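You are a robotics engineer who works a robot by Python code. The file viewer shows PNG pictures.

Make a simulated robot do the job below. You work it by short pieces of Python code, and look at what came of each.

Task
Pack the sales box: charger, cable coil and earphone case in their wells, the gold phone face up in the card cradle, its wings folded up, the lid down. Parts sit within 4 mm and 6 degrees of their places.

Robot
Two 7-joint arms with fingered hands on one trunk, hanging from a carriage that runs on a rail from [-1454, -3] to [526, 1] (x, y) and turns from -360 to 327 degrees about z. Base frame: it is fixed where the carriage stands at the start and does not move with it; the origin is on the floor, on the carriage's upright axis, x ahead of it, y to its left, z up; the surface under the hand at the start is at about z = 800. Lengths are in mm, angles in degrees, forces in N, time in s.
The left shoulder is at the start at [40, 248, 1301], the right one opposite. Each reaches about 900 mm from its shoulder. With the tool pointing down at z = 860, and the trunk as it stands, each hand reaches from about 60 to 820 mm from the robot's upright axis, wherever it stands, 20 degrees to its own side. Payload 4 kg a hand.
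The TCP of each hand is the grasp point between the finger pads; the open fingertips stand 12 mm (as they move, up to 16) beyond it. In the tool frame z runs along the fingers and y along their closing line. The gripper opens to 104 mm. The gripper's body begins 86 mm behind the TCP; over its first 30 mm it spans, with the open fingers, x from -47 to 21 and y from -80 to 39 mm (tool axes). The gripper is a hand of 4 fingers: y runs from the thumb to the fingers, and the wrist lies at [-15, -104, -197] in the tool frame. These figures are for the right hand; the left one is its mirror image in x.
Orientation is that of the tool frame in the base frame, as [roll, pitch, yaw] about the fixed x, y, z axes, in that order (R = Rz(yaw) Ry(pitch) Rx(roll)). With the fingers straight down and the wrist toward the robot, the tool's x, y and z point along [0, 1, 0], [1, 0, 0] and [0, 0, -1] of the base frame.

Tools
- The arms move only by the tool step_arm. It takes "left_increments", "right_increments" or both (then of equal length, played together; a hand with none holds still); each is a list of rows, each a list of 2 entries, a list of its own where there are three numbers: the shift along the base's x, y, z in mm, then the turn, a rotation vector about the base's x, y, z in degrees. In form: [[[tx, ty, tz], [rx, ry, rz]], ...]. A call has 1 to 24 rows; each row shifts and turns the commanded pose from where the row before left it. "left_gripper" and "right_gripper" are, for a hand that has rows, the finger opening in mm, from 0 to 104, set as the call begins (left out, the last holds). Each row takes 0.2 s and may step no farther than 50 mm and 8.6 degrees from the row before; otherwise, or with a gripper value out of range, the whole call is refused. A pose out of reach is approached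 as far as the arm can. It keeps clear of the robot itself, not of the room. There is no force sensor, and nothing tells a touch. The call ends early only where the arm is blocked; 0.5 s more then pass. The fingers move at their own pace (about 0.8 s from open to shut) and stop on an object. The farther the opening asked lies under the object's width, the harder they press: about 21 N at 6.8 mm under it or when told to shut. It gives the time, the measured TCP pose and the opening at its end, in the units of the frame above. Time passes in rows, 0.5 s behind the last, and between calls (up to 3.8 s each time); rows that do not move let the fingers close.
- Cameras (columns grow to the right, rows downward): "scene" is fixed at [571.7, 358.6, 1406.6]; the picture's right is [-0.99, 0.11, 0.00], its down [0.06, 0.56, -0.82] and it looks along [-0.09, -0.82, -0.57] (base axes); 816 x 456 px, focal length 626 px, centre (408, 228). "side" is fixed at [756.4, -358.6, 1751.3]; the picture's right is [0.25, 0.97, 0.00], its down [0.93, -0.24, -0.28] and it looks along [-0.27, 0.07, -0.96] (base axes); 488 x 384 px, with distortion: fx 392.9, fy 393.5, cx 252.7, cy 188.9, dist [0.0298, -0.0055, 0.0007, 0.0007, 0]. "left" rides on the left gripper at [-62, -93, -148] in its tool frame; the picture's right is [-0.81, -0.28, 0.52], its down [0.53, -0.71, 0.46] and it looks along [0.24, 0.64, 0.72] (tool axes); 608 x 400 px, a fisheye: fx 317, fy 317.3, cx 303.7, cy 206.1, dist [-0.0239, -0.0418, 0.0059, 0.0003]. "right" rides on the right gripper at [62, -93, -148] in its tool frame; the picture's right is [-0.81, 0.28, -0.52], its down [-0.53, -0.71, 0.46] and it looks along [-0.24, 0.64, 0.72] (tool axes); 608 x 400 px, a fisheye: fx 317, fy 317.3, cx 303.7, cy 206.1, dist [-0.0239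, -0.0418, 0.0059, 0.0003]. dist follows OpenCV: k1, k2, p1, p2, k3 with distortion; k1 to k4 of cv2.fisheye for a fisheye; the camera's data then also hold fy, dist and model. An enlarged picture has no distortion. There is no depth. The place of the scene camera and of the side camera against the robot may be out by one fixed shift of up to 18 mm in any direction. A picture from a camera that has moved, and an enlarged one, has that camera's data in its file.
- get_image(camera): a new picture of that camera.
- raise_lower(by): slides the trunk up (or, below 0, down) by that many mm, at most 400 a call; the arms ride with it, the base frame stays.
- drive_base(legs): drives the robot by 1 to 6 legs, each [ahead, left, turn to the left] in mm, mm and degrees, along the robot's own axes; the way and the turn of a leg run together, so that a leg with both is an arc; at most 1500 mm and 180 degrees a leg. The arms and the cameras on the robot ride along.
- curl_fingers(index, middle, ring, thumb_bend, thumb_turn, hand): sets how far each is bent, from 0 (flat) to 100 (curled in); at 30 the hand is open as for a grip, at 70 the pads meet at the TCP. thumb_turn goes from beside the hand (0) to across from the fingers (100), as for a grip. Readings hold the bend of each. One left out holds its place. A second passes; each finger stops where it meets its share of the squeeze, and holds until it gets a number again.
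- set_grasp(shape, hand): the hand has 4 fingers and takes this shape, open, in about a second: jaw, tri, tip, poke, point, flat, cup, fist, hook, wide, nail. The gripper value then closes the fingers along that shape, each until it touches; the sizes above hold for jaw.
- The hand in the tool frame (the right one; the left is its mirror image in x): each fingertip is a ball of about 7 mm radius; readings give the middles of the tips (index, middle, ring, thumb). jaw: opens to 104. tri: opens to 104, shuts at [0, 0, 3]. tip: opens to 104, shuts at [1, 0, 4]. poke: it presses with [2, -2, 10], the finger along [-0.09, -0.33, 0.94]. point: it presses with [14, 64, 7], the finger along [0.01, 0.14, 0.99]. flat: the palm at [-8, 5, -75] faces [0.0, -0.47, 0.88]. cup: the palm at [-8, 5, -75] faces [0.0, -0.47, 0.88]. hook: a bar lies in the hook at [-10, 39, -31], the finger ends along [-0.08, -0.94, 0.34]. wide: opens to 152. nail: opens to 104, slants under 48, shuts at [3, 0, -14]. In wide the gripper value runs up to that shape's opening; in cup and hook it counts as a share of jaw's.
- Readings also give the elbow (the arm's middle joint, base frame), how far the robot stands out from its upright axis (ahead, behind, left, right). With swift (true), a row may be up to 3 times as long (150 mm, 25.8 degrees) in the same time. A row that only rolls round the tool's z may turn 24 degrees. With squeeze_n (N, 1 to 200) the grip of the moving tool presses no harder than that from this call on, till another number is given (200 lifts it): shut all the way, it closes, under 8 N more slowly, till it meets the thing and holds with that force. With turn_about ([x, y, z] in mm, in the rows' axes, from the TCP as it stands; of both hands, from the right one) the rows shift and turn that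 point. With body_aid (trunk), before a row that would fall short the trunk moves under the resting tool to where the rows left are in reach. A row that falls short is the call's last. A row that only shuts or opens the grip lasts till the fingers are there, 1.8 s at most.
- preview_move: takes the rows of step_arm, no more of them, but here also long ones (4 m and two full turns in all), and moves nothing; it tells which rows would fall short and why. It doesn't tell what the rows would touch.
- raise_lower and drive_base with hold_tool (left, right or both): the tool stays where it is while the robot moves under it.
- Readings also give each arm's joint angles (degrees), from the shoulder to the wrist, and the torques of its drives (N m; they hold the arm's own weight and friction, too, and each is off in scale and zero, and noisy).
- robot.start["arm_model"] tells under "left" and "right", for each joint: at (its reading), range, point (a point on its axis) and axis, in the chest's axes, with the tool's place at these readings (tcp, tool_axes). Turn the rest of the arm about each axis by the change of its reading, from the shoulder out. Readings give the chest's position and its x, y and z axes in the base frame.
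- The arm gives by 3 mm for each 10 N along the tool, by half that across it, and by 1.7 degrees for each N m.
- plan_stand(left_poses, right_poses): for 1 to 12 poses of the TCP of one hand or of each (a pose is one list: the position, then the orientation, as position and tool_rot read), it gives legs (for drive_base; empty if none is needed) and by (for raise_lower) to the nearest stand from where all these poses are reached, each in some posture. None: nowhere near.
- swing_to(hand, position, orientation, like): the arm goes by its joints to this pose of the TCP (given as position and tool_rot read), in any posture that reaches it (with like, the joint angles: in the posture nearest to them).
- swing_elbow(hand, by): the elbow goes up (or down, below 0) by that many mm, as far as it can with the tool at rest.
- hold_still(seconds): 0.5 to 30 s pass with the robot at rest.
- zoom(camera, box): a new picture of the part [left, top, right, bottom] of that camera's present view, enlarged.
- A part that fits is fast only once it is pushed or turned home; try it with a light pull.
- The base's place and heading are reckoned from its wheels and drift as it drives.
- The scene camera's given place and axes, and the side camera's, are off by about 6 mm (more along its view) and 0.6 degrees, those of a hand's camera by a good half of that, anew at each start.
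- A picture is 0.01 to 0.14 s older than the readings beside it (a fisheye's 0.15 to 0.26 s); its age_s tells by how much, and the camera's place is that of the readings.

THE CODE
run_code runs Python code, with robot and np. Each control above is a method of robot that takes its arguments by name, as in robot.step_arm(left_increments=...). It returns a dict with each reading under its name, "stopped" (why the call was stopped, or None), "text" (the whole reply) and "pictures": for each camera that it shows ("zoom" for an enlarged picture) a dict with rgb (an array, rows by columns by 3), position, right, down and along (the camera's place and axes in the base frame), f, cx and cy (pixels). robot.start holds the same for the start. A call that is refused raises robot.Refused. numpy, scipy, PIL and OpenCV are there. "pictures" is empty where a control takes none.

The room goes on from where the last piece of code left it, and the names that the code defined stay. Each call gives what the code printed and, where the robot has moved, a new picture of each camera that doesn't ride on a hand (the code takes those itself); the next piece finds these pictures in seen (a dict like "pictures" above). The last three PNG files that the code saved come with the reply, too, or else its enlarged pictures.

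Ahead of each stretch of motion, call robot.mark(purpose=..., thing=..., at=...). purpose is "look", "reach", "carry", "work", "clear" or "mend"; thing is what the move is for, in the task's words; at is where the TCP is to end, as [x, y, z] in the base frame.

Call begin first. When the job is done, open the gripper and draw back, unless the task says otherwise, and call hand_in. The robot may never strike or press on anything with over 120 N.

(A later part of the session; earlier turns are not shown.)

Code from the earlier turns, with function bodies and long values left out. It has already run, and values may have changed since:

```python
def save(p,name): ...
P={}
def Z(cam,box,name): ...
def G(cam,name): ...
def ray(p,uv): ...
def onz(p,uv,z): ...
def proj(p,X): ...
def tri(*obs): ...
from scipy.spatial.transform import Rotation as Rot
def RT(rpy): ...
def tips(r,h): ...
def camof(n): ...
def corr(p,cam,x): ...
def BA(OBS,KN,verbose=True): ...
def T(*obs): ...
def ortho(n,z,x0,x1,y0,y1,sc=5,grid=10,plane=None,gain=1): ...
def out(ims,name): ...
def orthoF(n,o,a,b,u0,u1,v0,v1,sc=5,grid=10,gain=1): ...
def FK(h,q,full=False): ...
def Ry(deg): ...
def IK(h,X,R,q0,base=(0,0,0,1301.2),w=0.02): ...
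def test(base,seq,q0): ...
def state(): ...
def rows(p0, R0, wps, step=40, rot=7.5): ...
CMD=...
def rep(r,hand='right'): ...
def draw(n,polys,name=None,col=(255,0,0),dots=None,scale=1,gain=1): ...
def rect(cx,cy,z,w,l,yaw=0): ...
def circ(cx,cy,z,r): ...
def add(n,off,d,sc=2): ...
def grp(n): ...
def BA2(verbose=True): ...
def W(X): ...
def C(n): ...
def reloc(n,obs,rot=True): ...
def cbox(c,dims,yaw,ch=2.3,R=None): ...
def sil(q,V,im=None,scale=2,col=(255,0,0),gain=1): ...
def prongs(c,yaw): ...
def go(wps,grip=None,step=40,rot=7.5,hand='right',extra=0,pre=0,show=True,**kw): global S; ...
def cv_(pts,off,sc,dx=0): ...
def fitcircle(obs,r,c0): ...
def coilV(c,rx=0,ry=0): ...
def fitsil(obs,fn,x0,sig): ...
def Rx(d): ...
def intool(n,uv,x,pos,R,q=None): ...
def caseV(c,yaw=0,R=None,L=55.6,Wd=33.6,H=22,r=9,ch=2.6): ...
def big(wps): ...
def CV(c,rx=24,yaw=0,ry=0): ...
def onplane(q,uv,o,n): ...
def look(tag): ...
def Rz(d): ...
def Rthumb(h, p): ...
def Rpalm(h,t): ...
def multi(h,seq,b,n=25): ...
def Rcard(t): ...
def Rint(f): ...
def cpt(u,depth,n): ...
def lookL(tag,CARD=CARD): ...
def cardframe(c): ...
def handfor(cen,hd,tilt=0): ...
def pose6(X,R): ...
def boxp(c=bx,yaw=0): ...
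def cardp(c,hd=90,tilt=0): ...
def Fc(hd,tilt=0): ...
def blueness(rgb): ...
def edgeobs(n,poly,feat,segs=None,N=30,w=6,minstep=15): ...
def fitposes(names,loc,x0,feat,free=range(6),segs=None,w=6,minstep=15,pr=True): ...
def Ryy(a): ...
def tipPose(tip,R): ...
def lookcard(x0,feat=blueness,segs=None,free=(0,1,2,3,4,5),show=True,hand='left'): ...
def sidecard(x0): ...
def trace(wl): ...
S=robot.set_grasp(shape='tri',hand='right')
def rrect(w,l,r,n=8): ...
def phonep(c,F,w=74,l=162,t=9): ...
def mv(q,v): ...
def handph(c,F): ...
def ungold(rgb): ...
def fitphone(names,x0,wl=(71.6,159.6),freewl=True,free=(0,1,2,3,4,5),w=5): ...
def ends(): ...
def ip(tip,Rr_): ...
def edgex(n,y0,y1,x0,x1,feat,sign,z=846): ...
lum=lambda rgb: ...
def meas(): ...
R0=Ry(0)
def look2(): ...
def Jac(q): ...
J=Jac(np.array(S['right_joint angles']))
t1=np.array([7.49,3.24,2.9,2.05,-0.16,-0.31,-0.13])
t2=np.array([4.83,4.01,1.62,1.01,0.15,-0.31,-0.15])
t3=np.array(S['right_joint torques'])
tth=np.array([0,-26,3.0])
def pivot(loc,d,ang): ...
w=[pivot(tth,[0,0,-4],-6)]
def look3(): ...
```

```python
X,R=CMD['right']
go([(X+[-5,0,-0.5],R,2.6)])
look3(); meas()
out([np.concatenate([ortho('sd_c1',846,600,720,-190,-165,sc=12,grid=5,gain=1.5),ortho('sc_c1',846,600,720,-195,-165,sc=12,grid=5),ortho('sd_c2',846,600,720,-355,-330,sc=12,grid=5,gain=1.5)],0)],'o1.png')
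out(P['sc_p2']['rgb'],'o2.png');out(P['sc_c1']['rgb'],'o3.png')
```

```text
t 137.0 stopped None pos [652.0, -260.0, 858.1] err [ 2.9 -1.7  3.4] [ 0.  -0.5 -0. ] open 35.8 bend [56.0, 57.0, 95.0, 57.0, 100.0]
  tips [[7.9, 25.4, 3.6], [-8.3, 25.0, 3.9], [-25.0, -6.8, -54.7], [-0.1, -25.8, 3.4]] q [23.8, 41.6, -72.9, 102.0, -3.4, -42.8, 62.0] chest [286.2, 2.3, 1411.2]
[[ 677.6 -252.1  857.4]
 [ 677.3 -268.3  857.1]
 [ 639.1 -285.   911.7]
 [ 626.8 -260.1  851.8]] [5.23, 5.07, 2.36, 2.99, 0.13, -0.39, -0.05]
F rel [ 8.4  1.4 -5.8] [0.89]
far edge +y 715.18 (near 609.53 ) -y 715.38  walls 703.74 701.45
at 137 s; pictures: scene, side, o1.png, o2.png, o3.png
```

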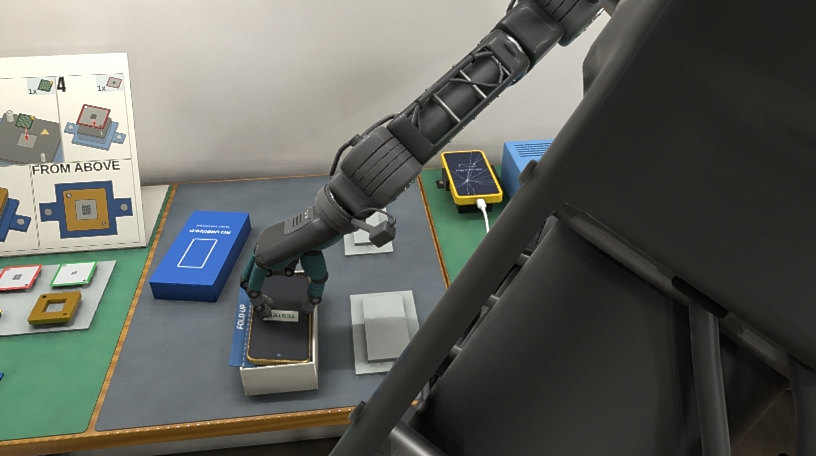

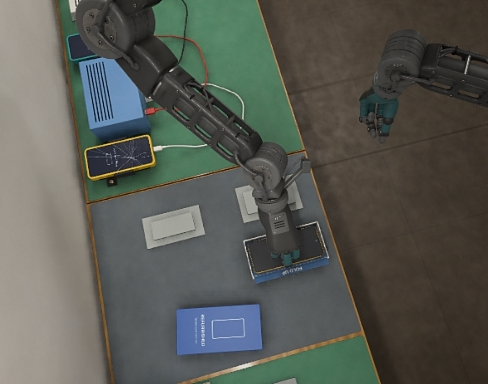

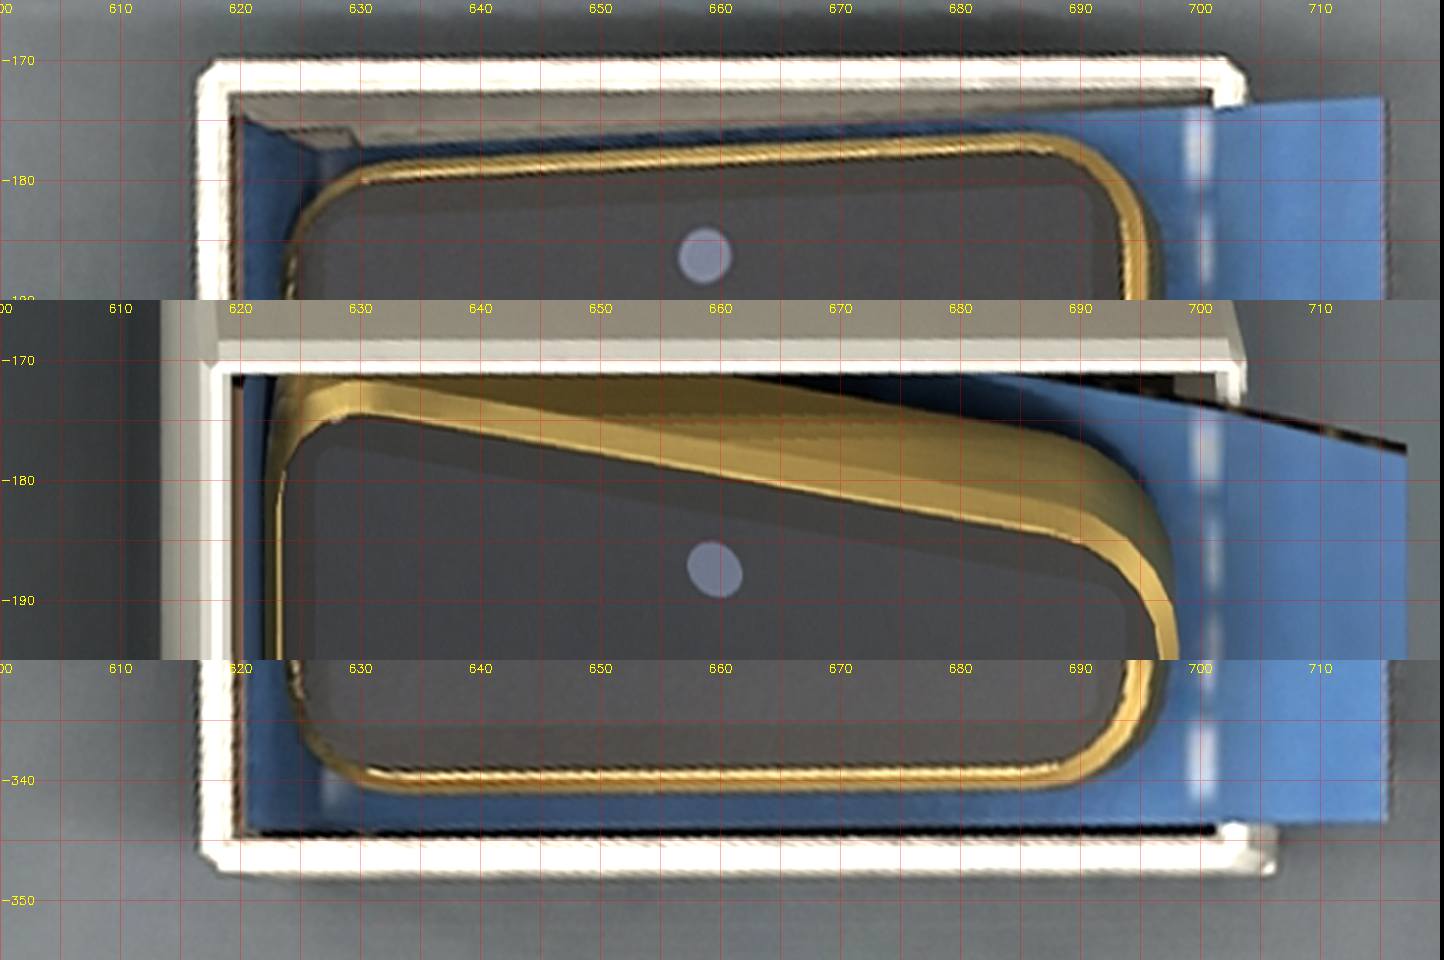

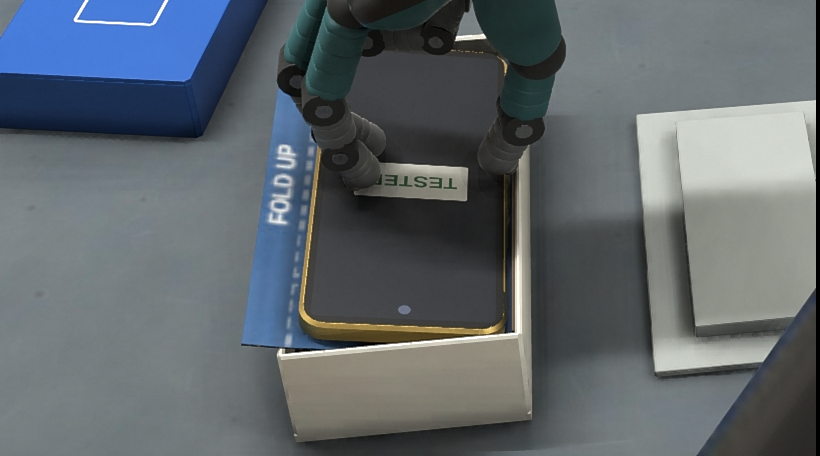

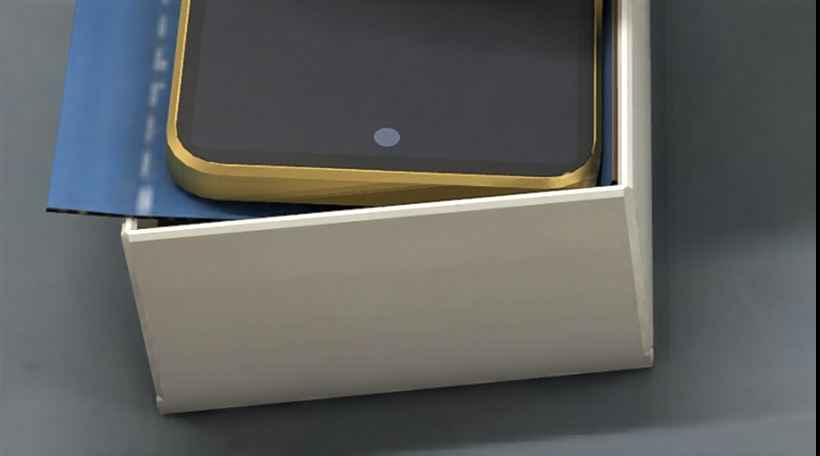

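```python
X,R=CMD['right']
go([(X+[3,0,5.5],R,3.2)])
look3(); meas()
out([np.concatenate([ortho('sd_c1',846,600,720,-190,-165,sc=12,grid=5,gain=1.5),ortho('sc_c1',846,600,720,-195,-165,sc=12,grid=5),ortho('sd_c2',846,600,720,-355,-330,sc=12,grid=5,gain=1.5)],0)],'o1.png')
out(P['sc_p2']['rgb'],'o2.png');out(P['sc_c1']['rgb'],'o3.png')
```

```text
t 137.9 stopped None pos [651.5, -259.3, 860.3] err [-0.6 -1.   0.1] [-0.2 -0.  -0. ] open 34.9 bend [58.0, 57.0, 95.0, 57.0, 100.0]
  tips [[9.5, 23.4, 4.6], [-8.3, 25.0, 3.9], [-25.0, -6.8, -54.7], [-0.1, -25.8, 3.4]] q [24.3, 41.7, -73.0, 102.2, -2.0, -43.7, 61.1] chest [285.2, 0.9, 1411.5]
[[ 675.3 -249.8  858.1]
 [ 676.8 -267.6  859.1]
 [ 639.  -284.1  914.1]
 [ 626.2 -259.4  854.2]] [9.49, 2.81, 4.88, 5.77, -0.32, 0.27, 0.03]
F rel [  5.3   0.2 -12.2] [0.15]
far edge +y 715.3 (near 608.99 ) -y 715.5  walls 703.63 701.36
at 138 s; pictures: scene, side, o1.png, o2.png, o3.png
```

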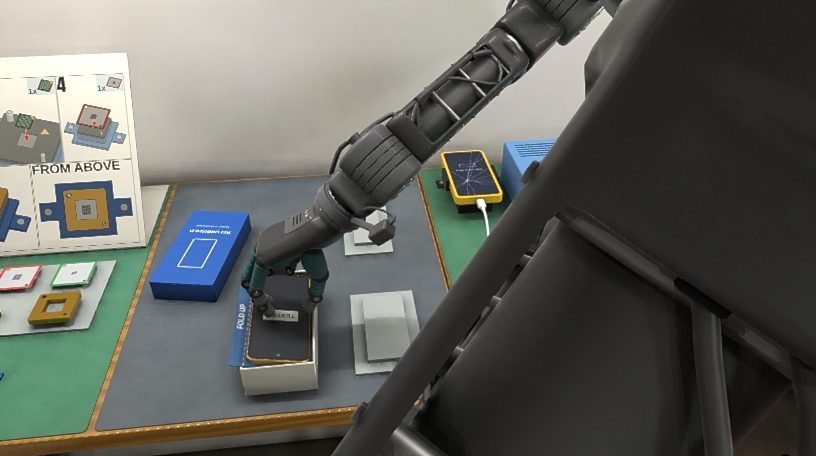

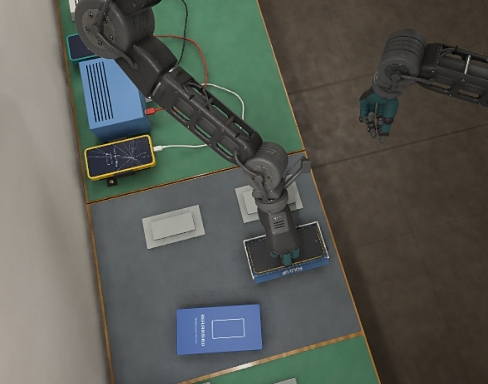

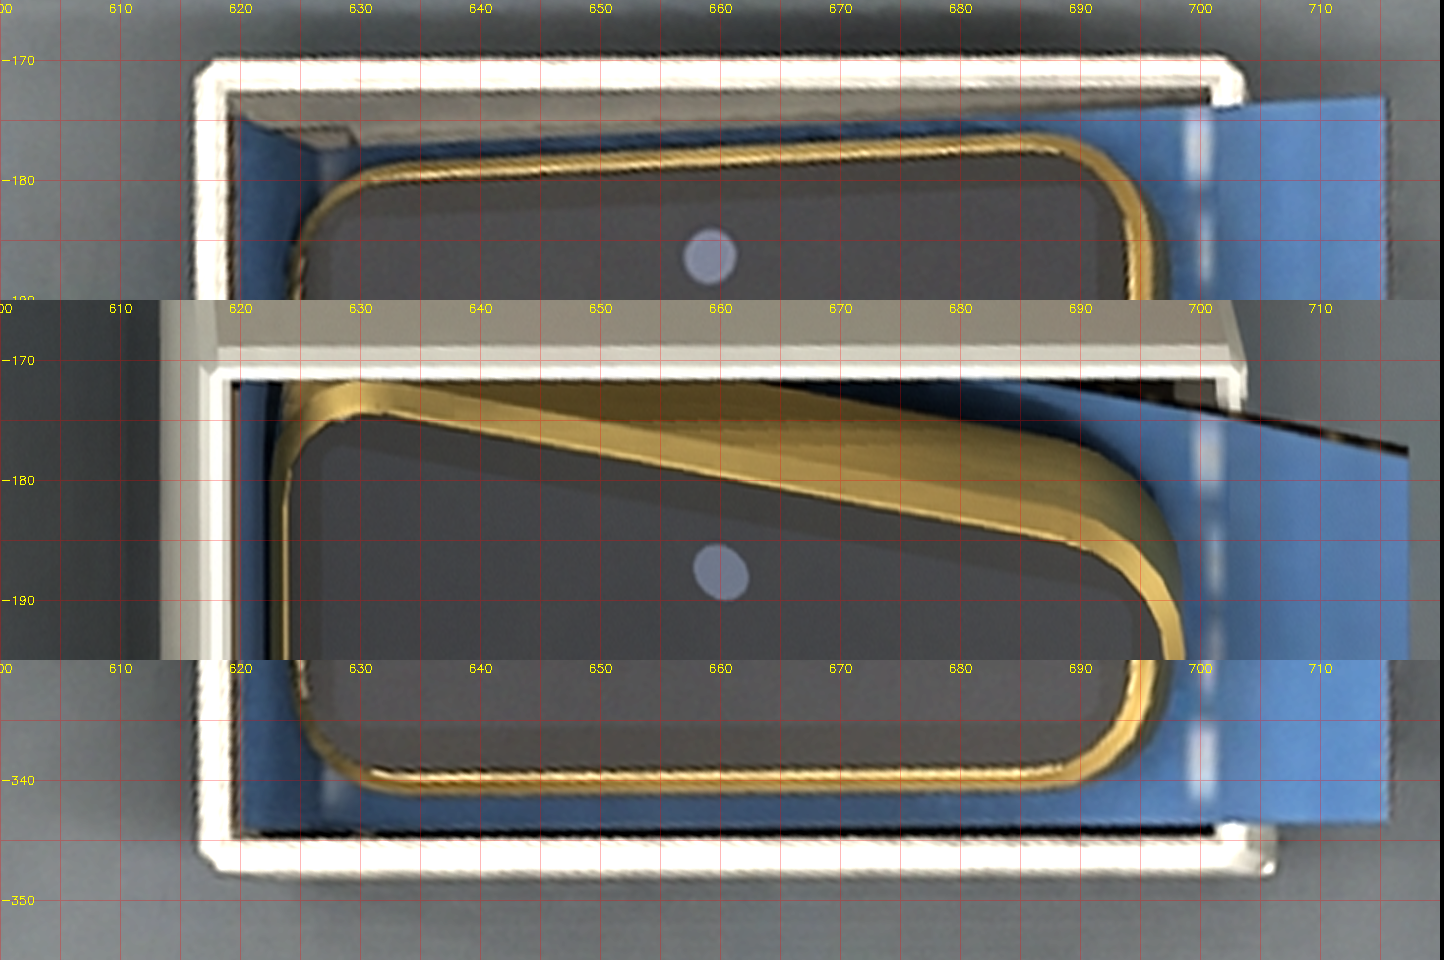

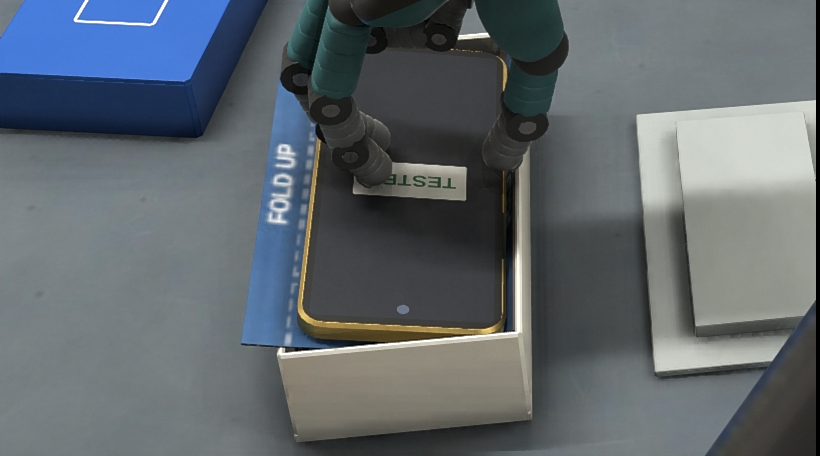

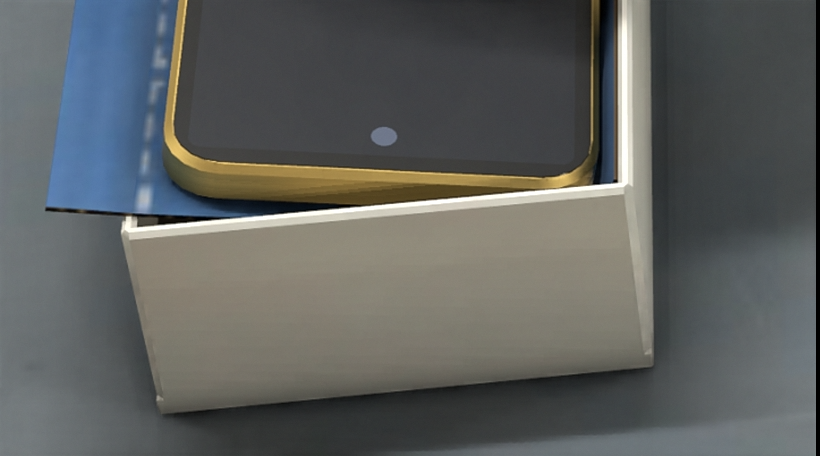

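```python
X,R=CMD['right']
robot.mark(purpose='reach',thing='card cradle wing',at=[665,-259,847])
go([(X+[3,0,11],R)],show=False)
Xs_=np.array([665.4,-258.2,847.0])
go([(X+[10,0,13],R),(Xs_+[0,0,22],R),(Xs_+[0,0,14],R),(Xs_,R,7)],grip=104)
tp=tips(S,'right'); print(tp.round(1))
Z('scene',[200,270,350,380],'sc_p3')
out([draw('sc_p3',[],scale=1.8,gain=1.4,dots=tp)],'o3.png')
meas()
out([draw('sc_p3',[],scale=1.8,gain=1.4,dots=tp)],'o3.png')
```

```text
t 139.9 stopped None pos [663.9, -258.6, 846.6] err [-1.5 -0.4 -0.4] [-0.2 -0.  -0. ] open 99.0 bend [30.0, 30.0, 95.0, 34.0, 98.0]
  tips [[8.9, 58.6, 3.5], [-7.9, 58.2, 3.5], [-25.0, -6.8, -54.7], [-0.1, -59.1, 1.2]] q [24.6, 38.7, -72.6, 97.6, -1.8, -41.9, 60.1] chest [285.3, 0.9, 1411.6]
[[ 722.5 -249.7  849.2]
 [ 722.1 -266.5  849.2]
 [ 651.4 -283.4  900.4]
 [ 605.2 -258.7  839.2]]
far edge +y 715.5 (near 605.83 ) -y 715.75  walls 703.6 701.37
at 140 s; pictures: scene, side, sd_c1.png, sd_c2.png, o3.png
```

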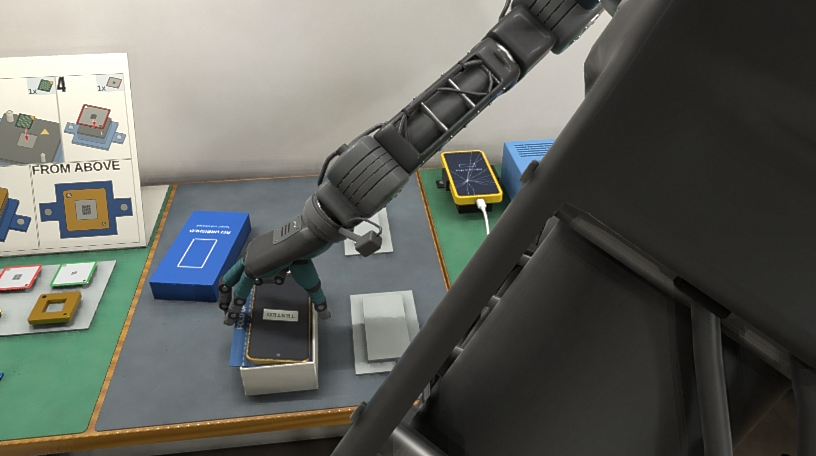

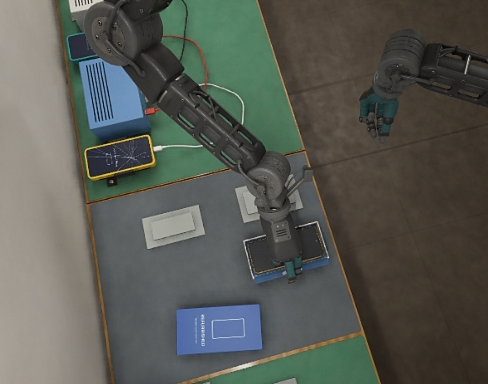

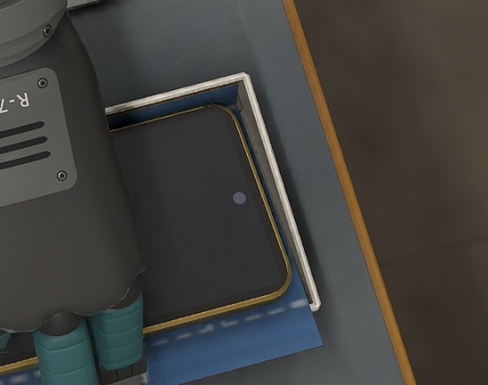

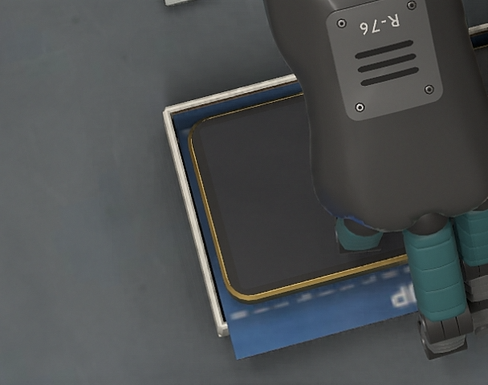

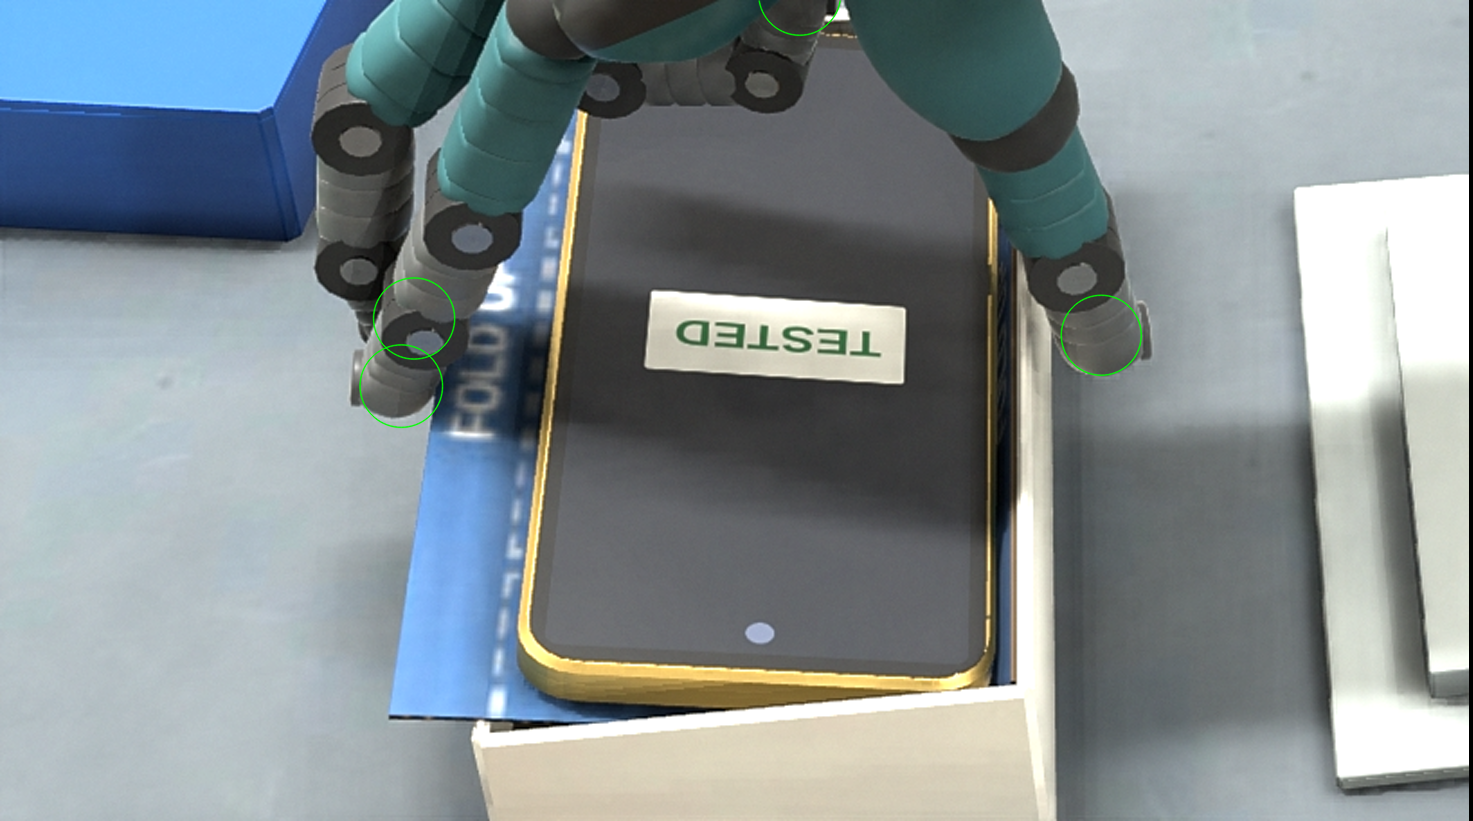

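```python
robot.mark(purpose='work',thing='card cradle wing',at=[666,-259,846])
go([pivot(np.array([0,-59,1.5]),[1.8,0,0],0.6)],squeeze_n=8)
S=robot.curl_fingers(index=35.5,middle=35.5,hand='right'); rep(S)
tp=tips(S,'right'); print(tp.round(1))
meas(); Z('scene',[200,270,350,380],'sc_p3')
out([np.concatenate([ortho('sd_c1',846,600,720,-190,-165,sc=12,grid=5,gain=1.5),ortho('sc_c1',846,600,720,-195,-165,sc=12,grid=5),ortho('sd_c2',846,600,720,-355,-330,sc=12,grid=5,gain=1.5)],0)],'o1.png')
out([draw('sc_p3',[],scale=1.8,gain=1.4,dots=tp)],'o3.png')
```

```text
t 140.5 stopped None pos [666.9, -258.2, 847.0] err [-0.4  0.   0.6] [-0.1 -0.1  0. ] open 98.7 bend [30.0, 30.0, 95.0, 34.0, 98.0]
  tips [[8.9, 58.6, 3.5], [-7.9, 58.2, 3.5], [-25.0, -6.8, -54.7], [-0.1, -59.1, 1.2]] q [25.1, 38.4, -72.8, 97.1, -0.7, -42.0, 59.6] chest [285.4, 0.9, 1411.6]
t 141.4 stopped None pos [667.4, -258.3, 847.1] err [ 0.1 -0.1  0.7] [-0.1 -0.1  0. ] open 102.8 bend [30.0, 35.0, 95.0, 33.0, 97.0]
  tips [[7.5, 57.8, 3.2], [-11.1, 52.7, 3.8], [-25.0, -6.8, -54.7], [-0.1, -60.1, 0.8]] q [25.2, 38.4, -72.8, 97.0, -0.7, -42.0, 59.5] chest [285.5, 0.9, 1411.6]
[[ 725.2 -250.8  849.4]
 [ 720.2 -269.4  848.4]
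 [ 655.4 -283.2  900.9]
 [ 607.7 -258.4  840.5]]
far edge +y 714.78 (near 602.92 ) -y 714.28  walls 703.27 700.16
at 141 s; pictures: scene, side, sc_p3.png, o1.png, o3.png
```

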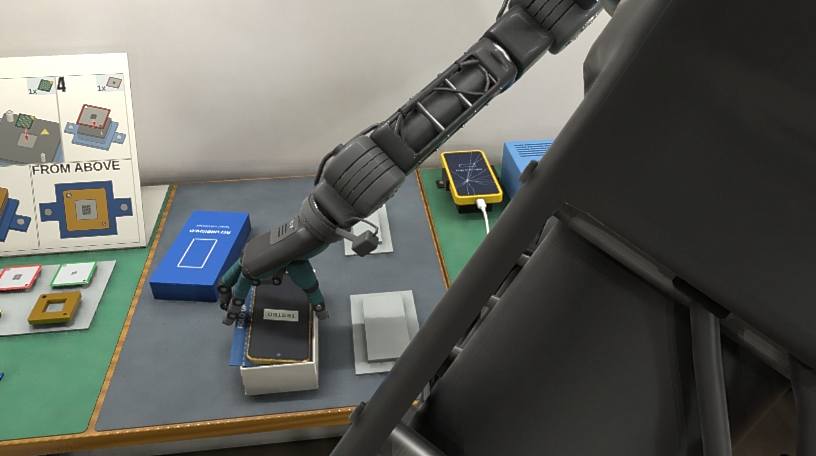

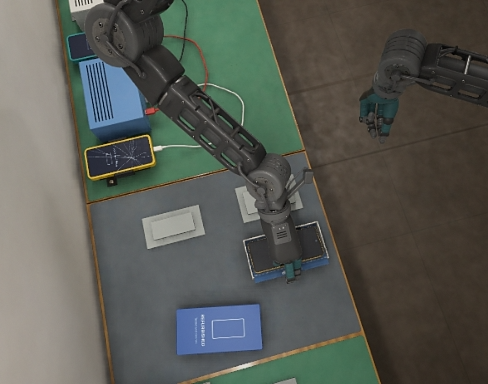

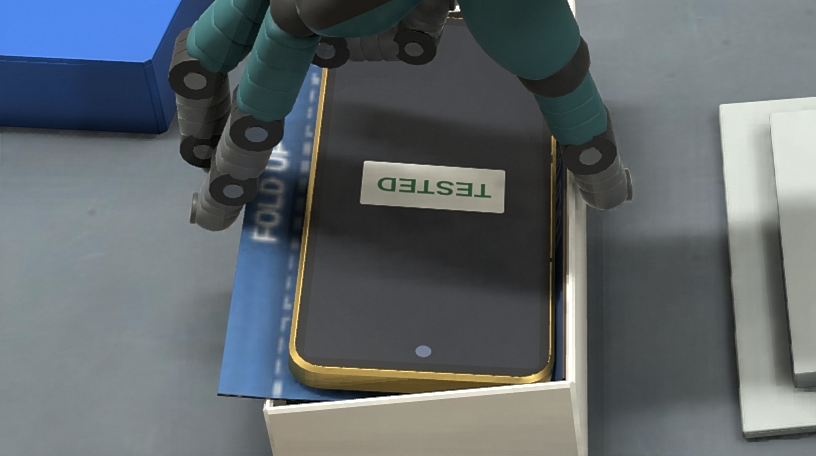

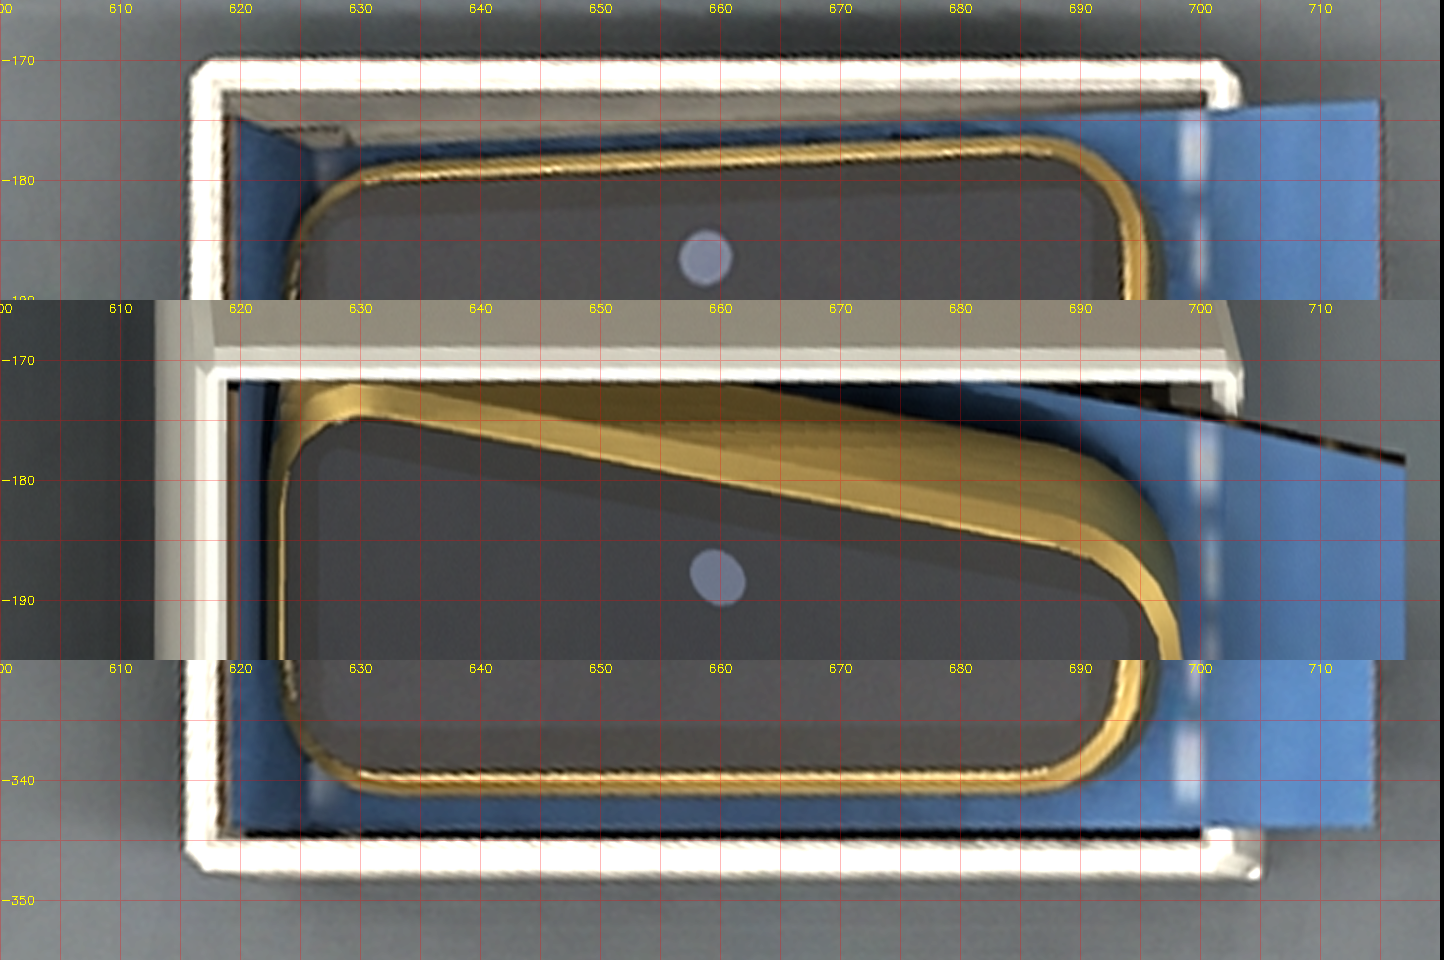

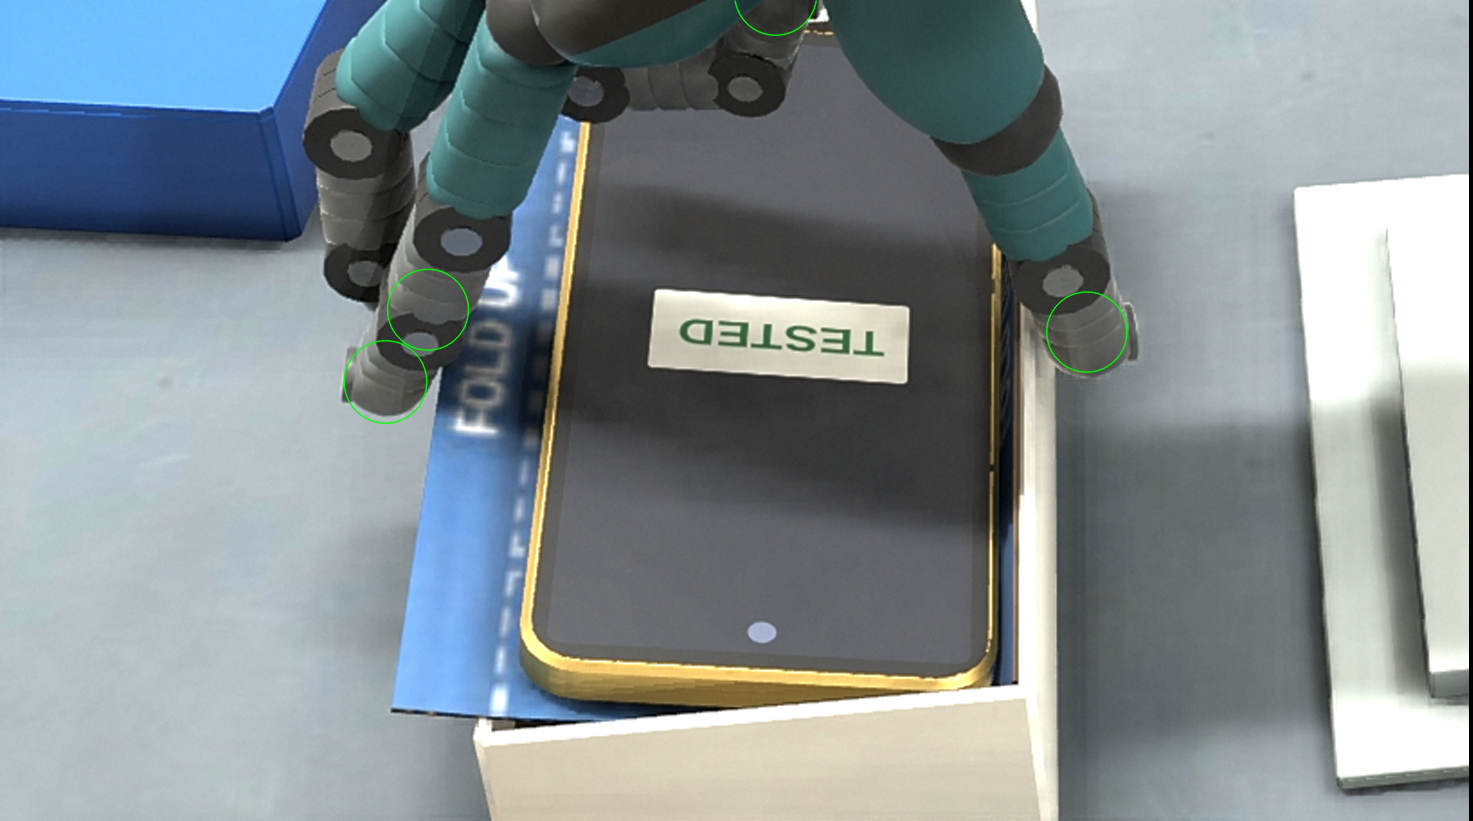

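```python
go([],grip=90,extra=2,squeeze_n=8)
def look4():
    tp=tips(S,'right'); print(tp.round(1))
    meas(); Z('scene',[200,270,350,380],'sc_p3')
    out([np.concatenate([ortho('sd_c1',846,600,720,-190,-165,sc=12,grid=5,gain=1.5),ortho('sc_c1',846,600,720,-195,-165,sc=12,grid=5),ortho('sd_c2',846,600,720,-355,-330,sc=12,grid=5,gain=1.5)],0)],'o1.png')
    out([draw('sc_p3',[],scale=1.8,gain=1.4,dots=tp)],'o3.png')
look4()
```

```text
t 142.9 stopped None pos [666.5, -259.5, 845.7] err [-0.8 -1.3 -0.7] [-0.1 -0.1  0. ] open 89.5 bend [35.0, 35.0, 96.0, 36.0, 98.0]
  tips [[8.6, 53.0, 4.1], [-8.6, 51.8, 3.6], [-24.8, -8.5, -57.1], [-0.4, -55.3, 1.8]] q [25.1, 38.4, -72.8, 97.0, -0.7, -42.0, 59.5] chest [285.1, 0.9, 1411.5]
[[ 719.6 -250.9  846.7]
 [ 718.4 -268.1  847.1]
 [ 652.6 -284.2  901.8]
 [ 611.6 -259.9  838.6]]
far edge +y 711.23 (near 606.9 ) -y 710.74  walls 704.23 701.16
at 143 s; pictures: scene, side, sc_p3.png, o1.png, o3.png
```

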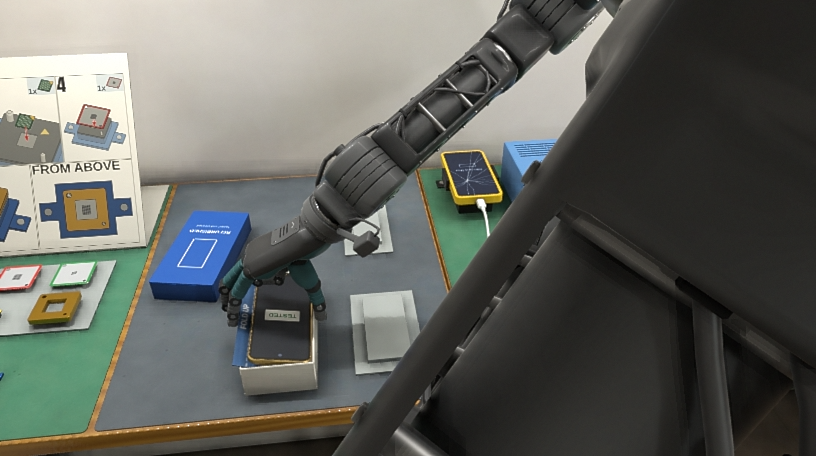

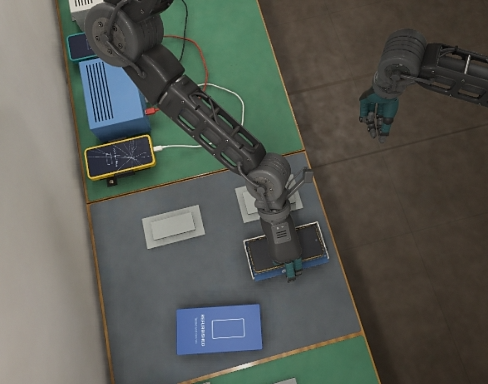

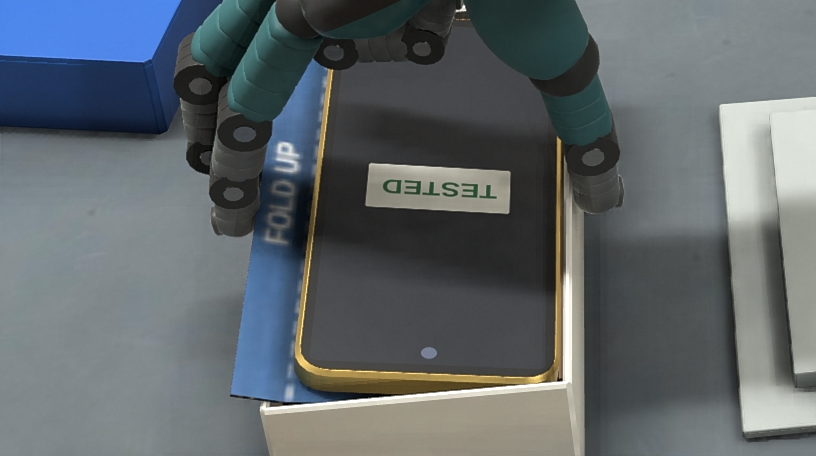

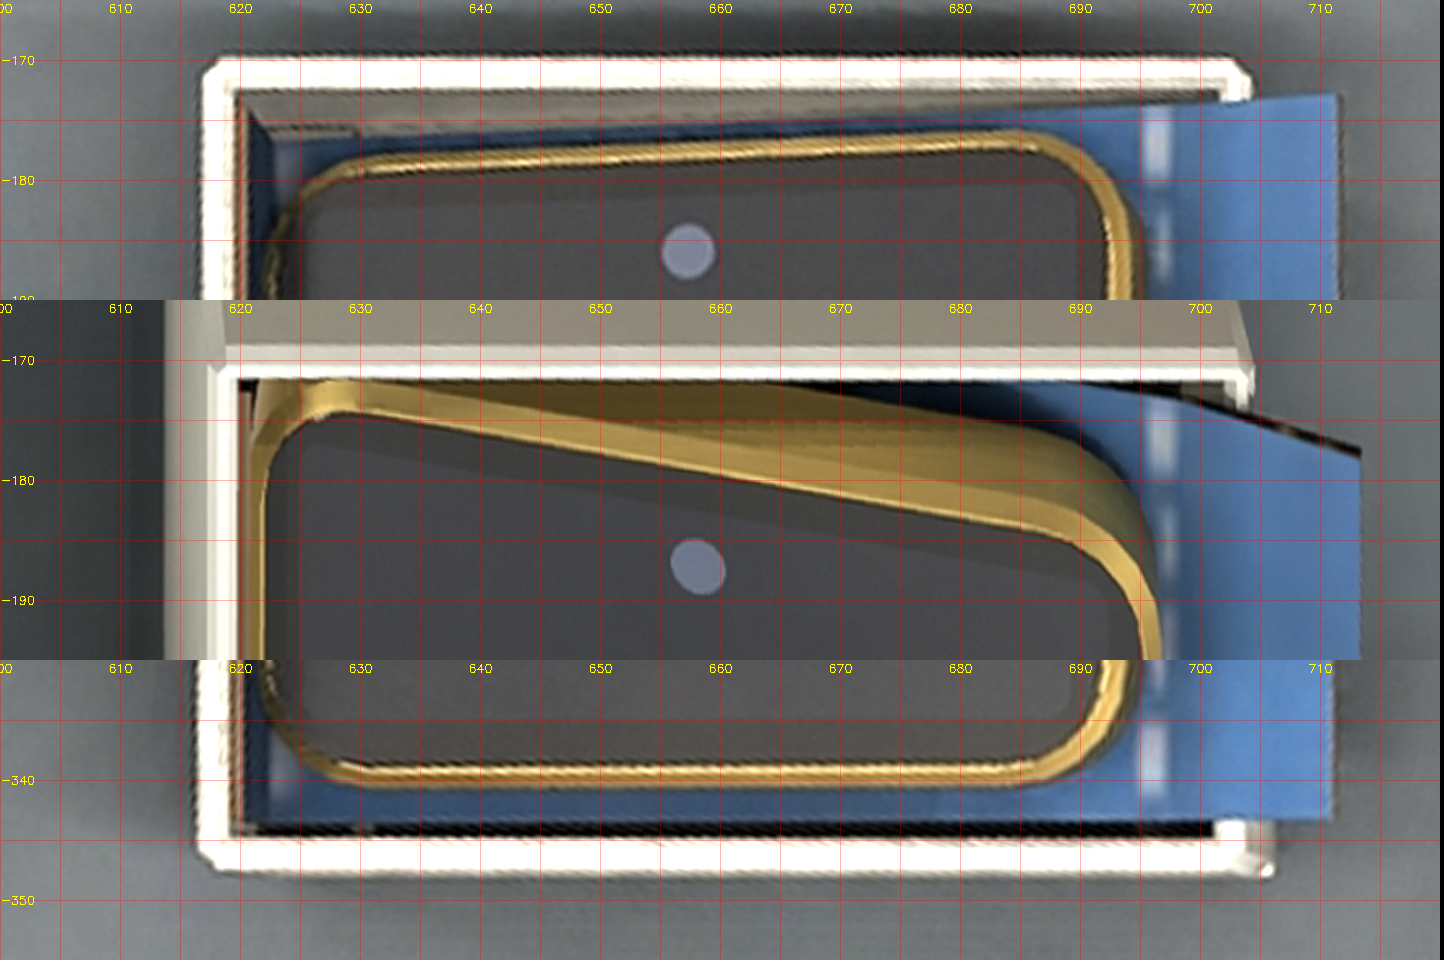

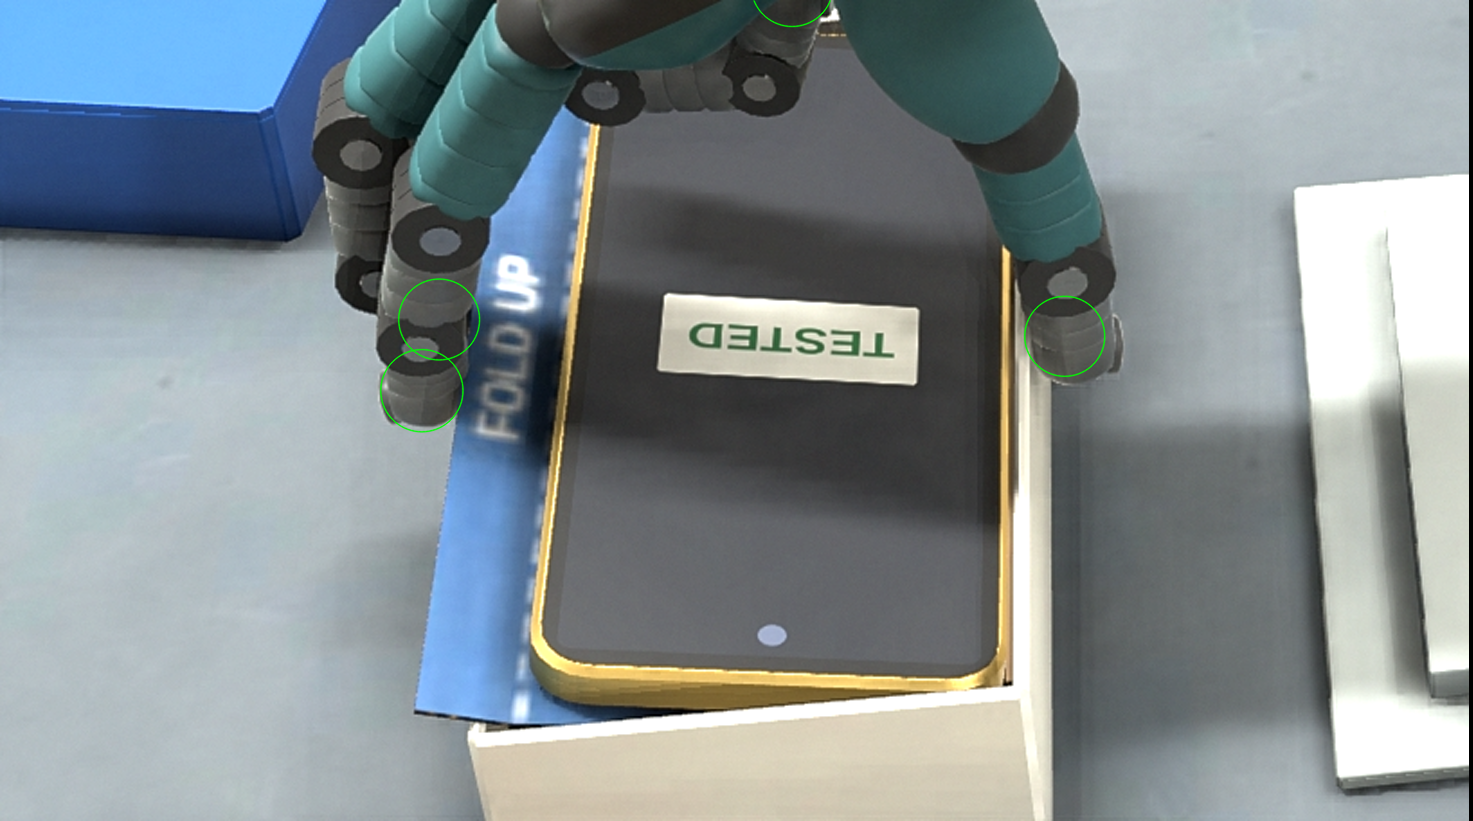

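```python
X,R=CMD['right']
robot.mark(purpose='reach',thing='gold phone',at=[661,-258,866])
go([(X+[-1,0,12],R),(np.array([664.0,-258.2,872]),R0)],grip=103,pre=2,squeeze_n=200,show=False)
go([(np.array([661.0,-258.2,871]),R0),(np.array([660.5,-258.2,868]),R0)],grip=36,extra=1)
look4()
```

```text
t 146.0 stopped None pos [659.7, -259.1, 867.6] err [-0.8 -0.9 -0.4] [-0.1  0.2 -0.1] open 44.2 bend [54.0, 53.0, 95.0, 50.0, 100.0]
  tips [[9.3, 28.2, 4.0], [-8.5, 28.5, 3.9], [-24.5, -7.1, -55.4], [0.6, -26.8, 3.4]] q [30.1, 40.1, -75.1, 101.3, 9.9, -48.6, 55.2] chest [286.3, 0.4, 1409.2]
[[ 687.9 -249.9  863.5]
 [ 688.2 -267.7  863.6]
 [ 652.8 -283.5  923.1]
 [ 632.9 -258.5  864.3]]
far edge +y 713.21 (near 605.02 ) -y 712.82  walls 704.16 701.22
at 146 s; pictures: scene, side, sc_p3.png, o1.png, o3.png
```

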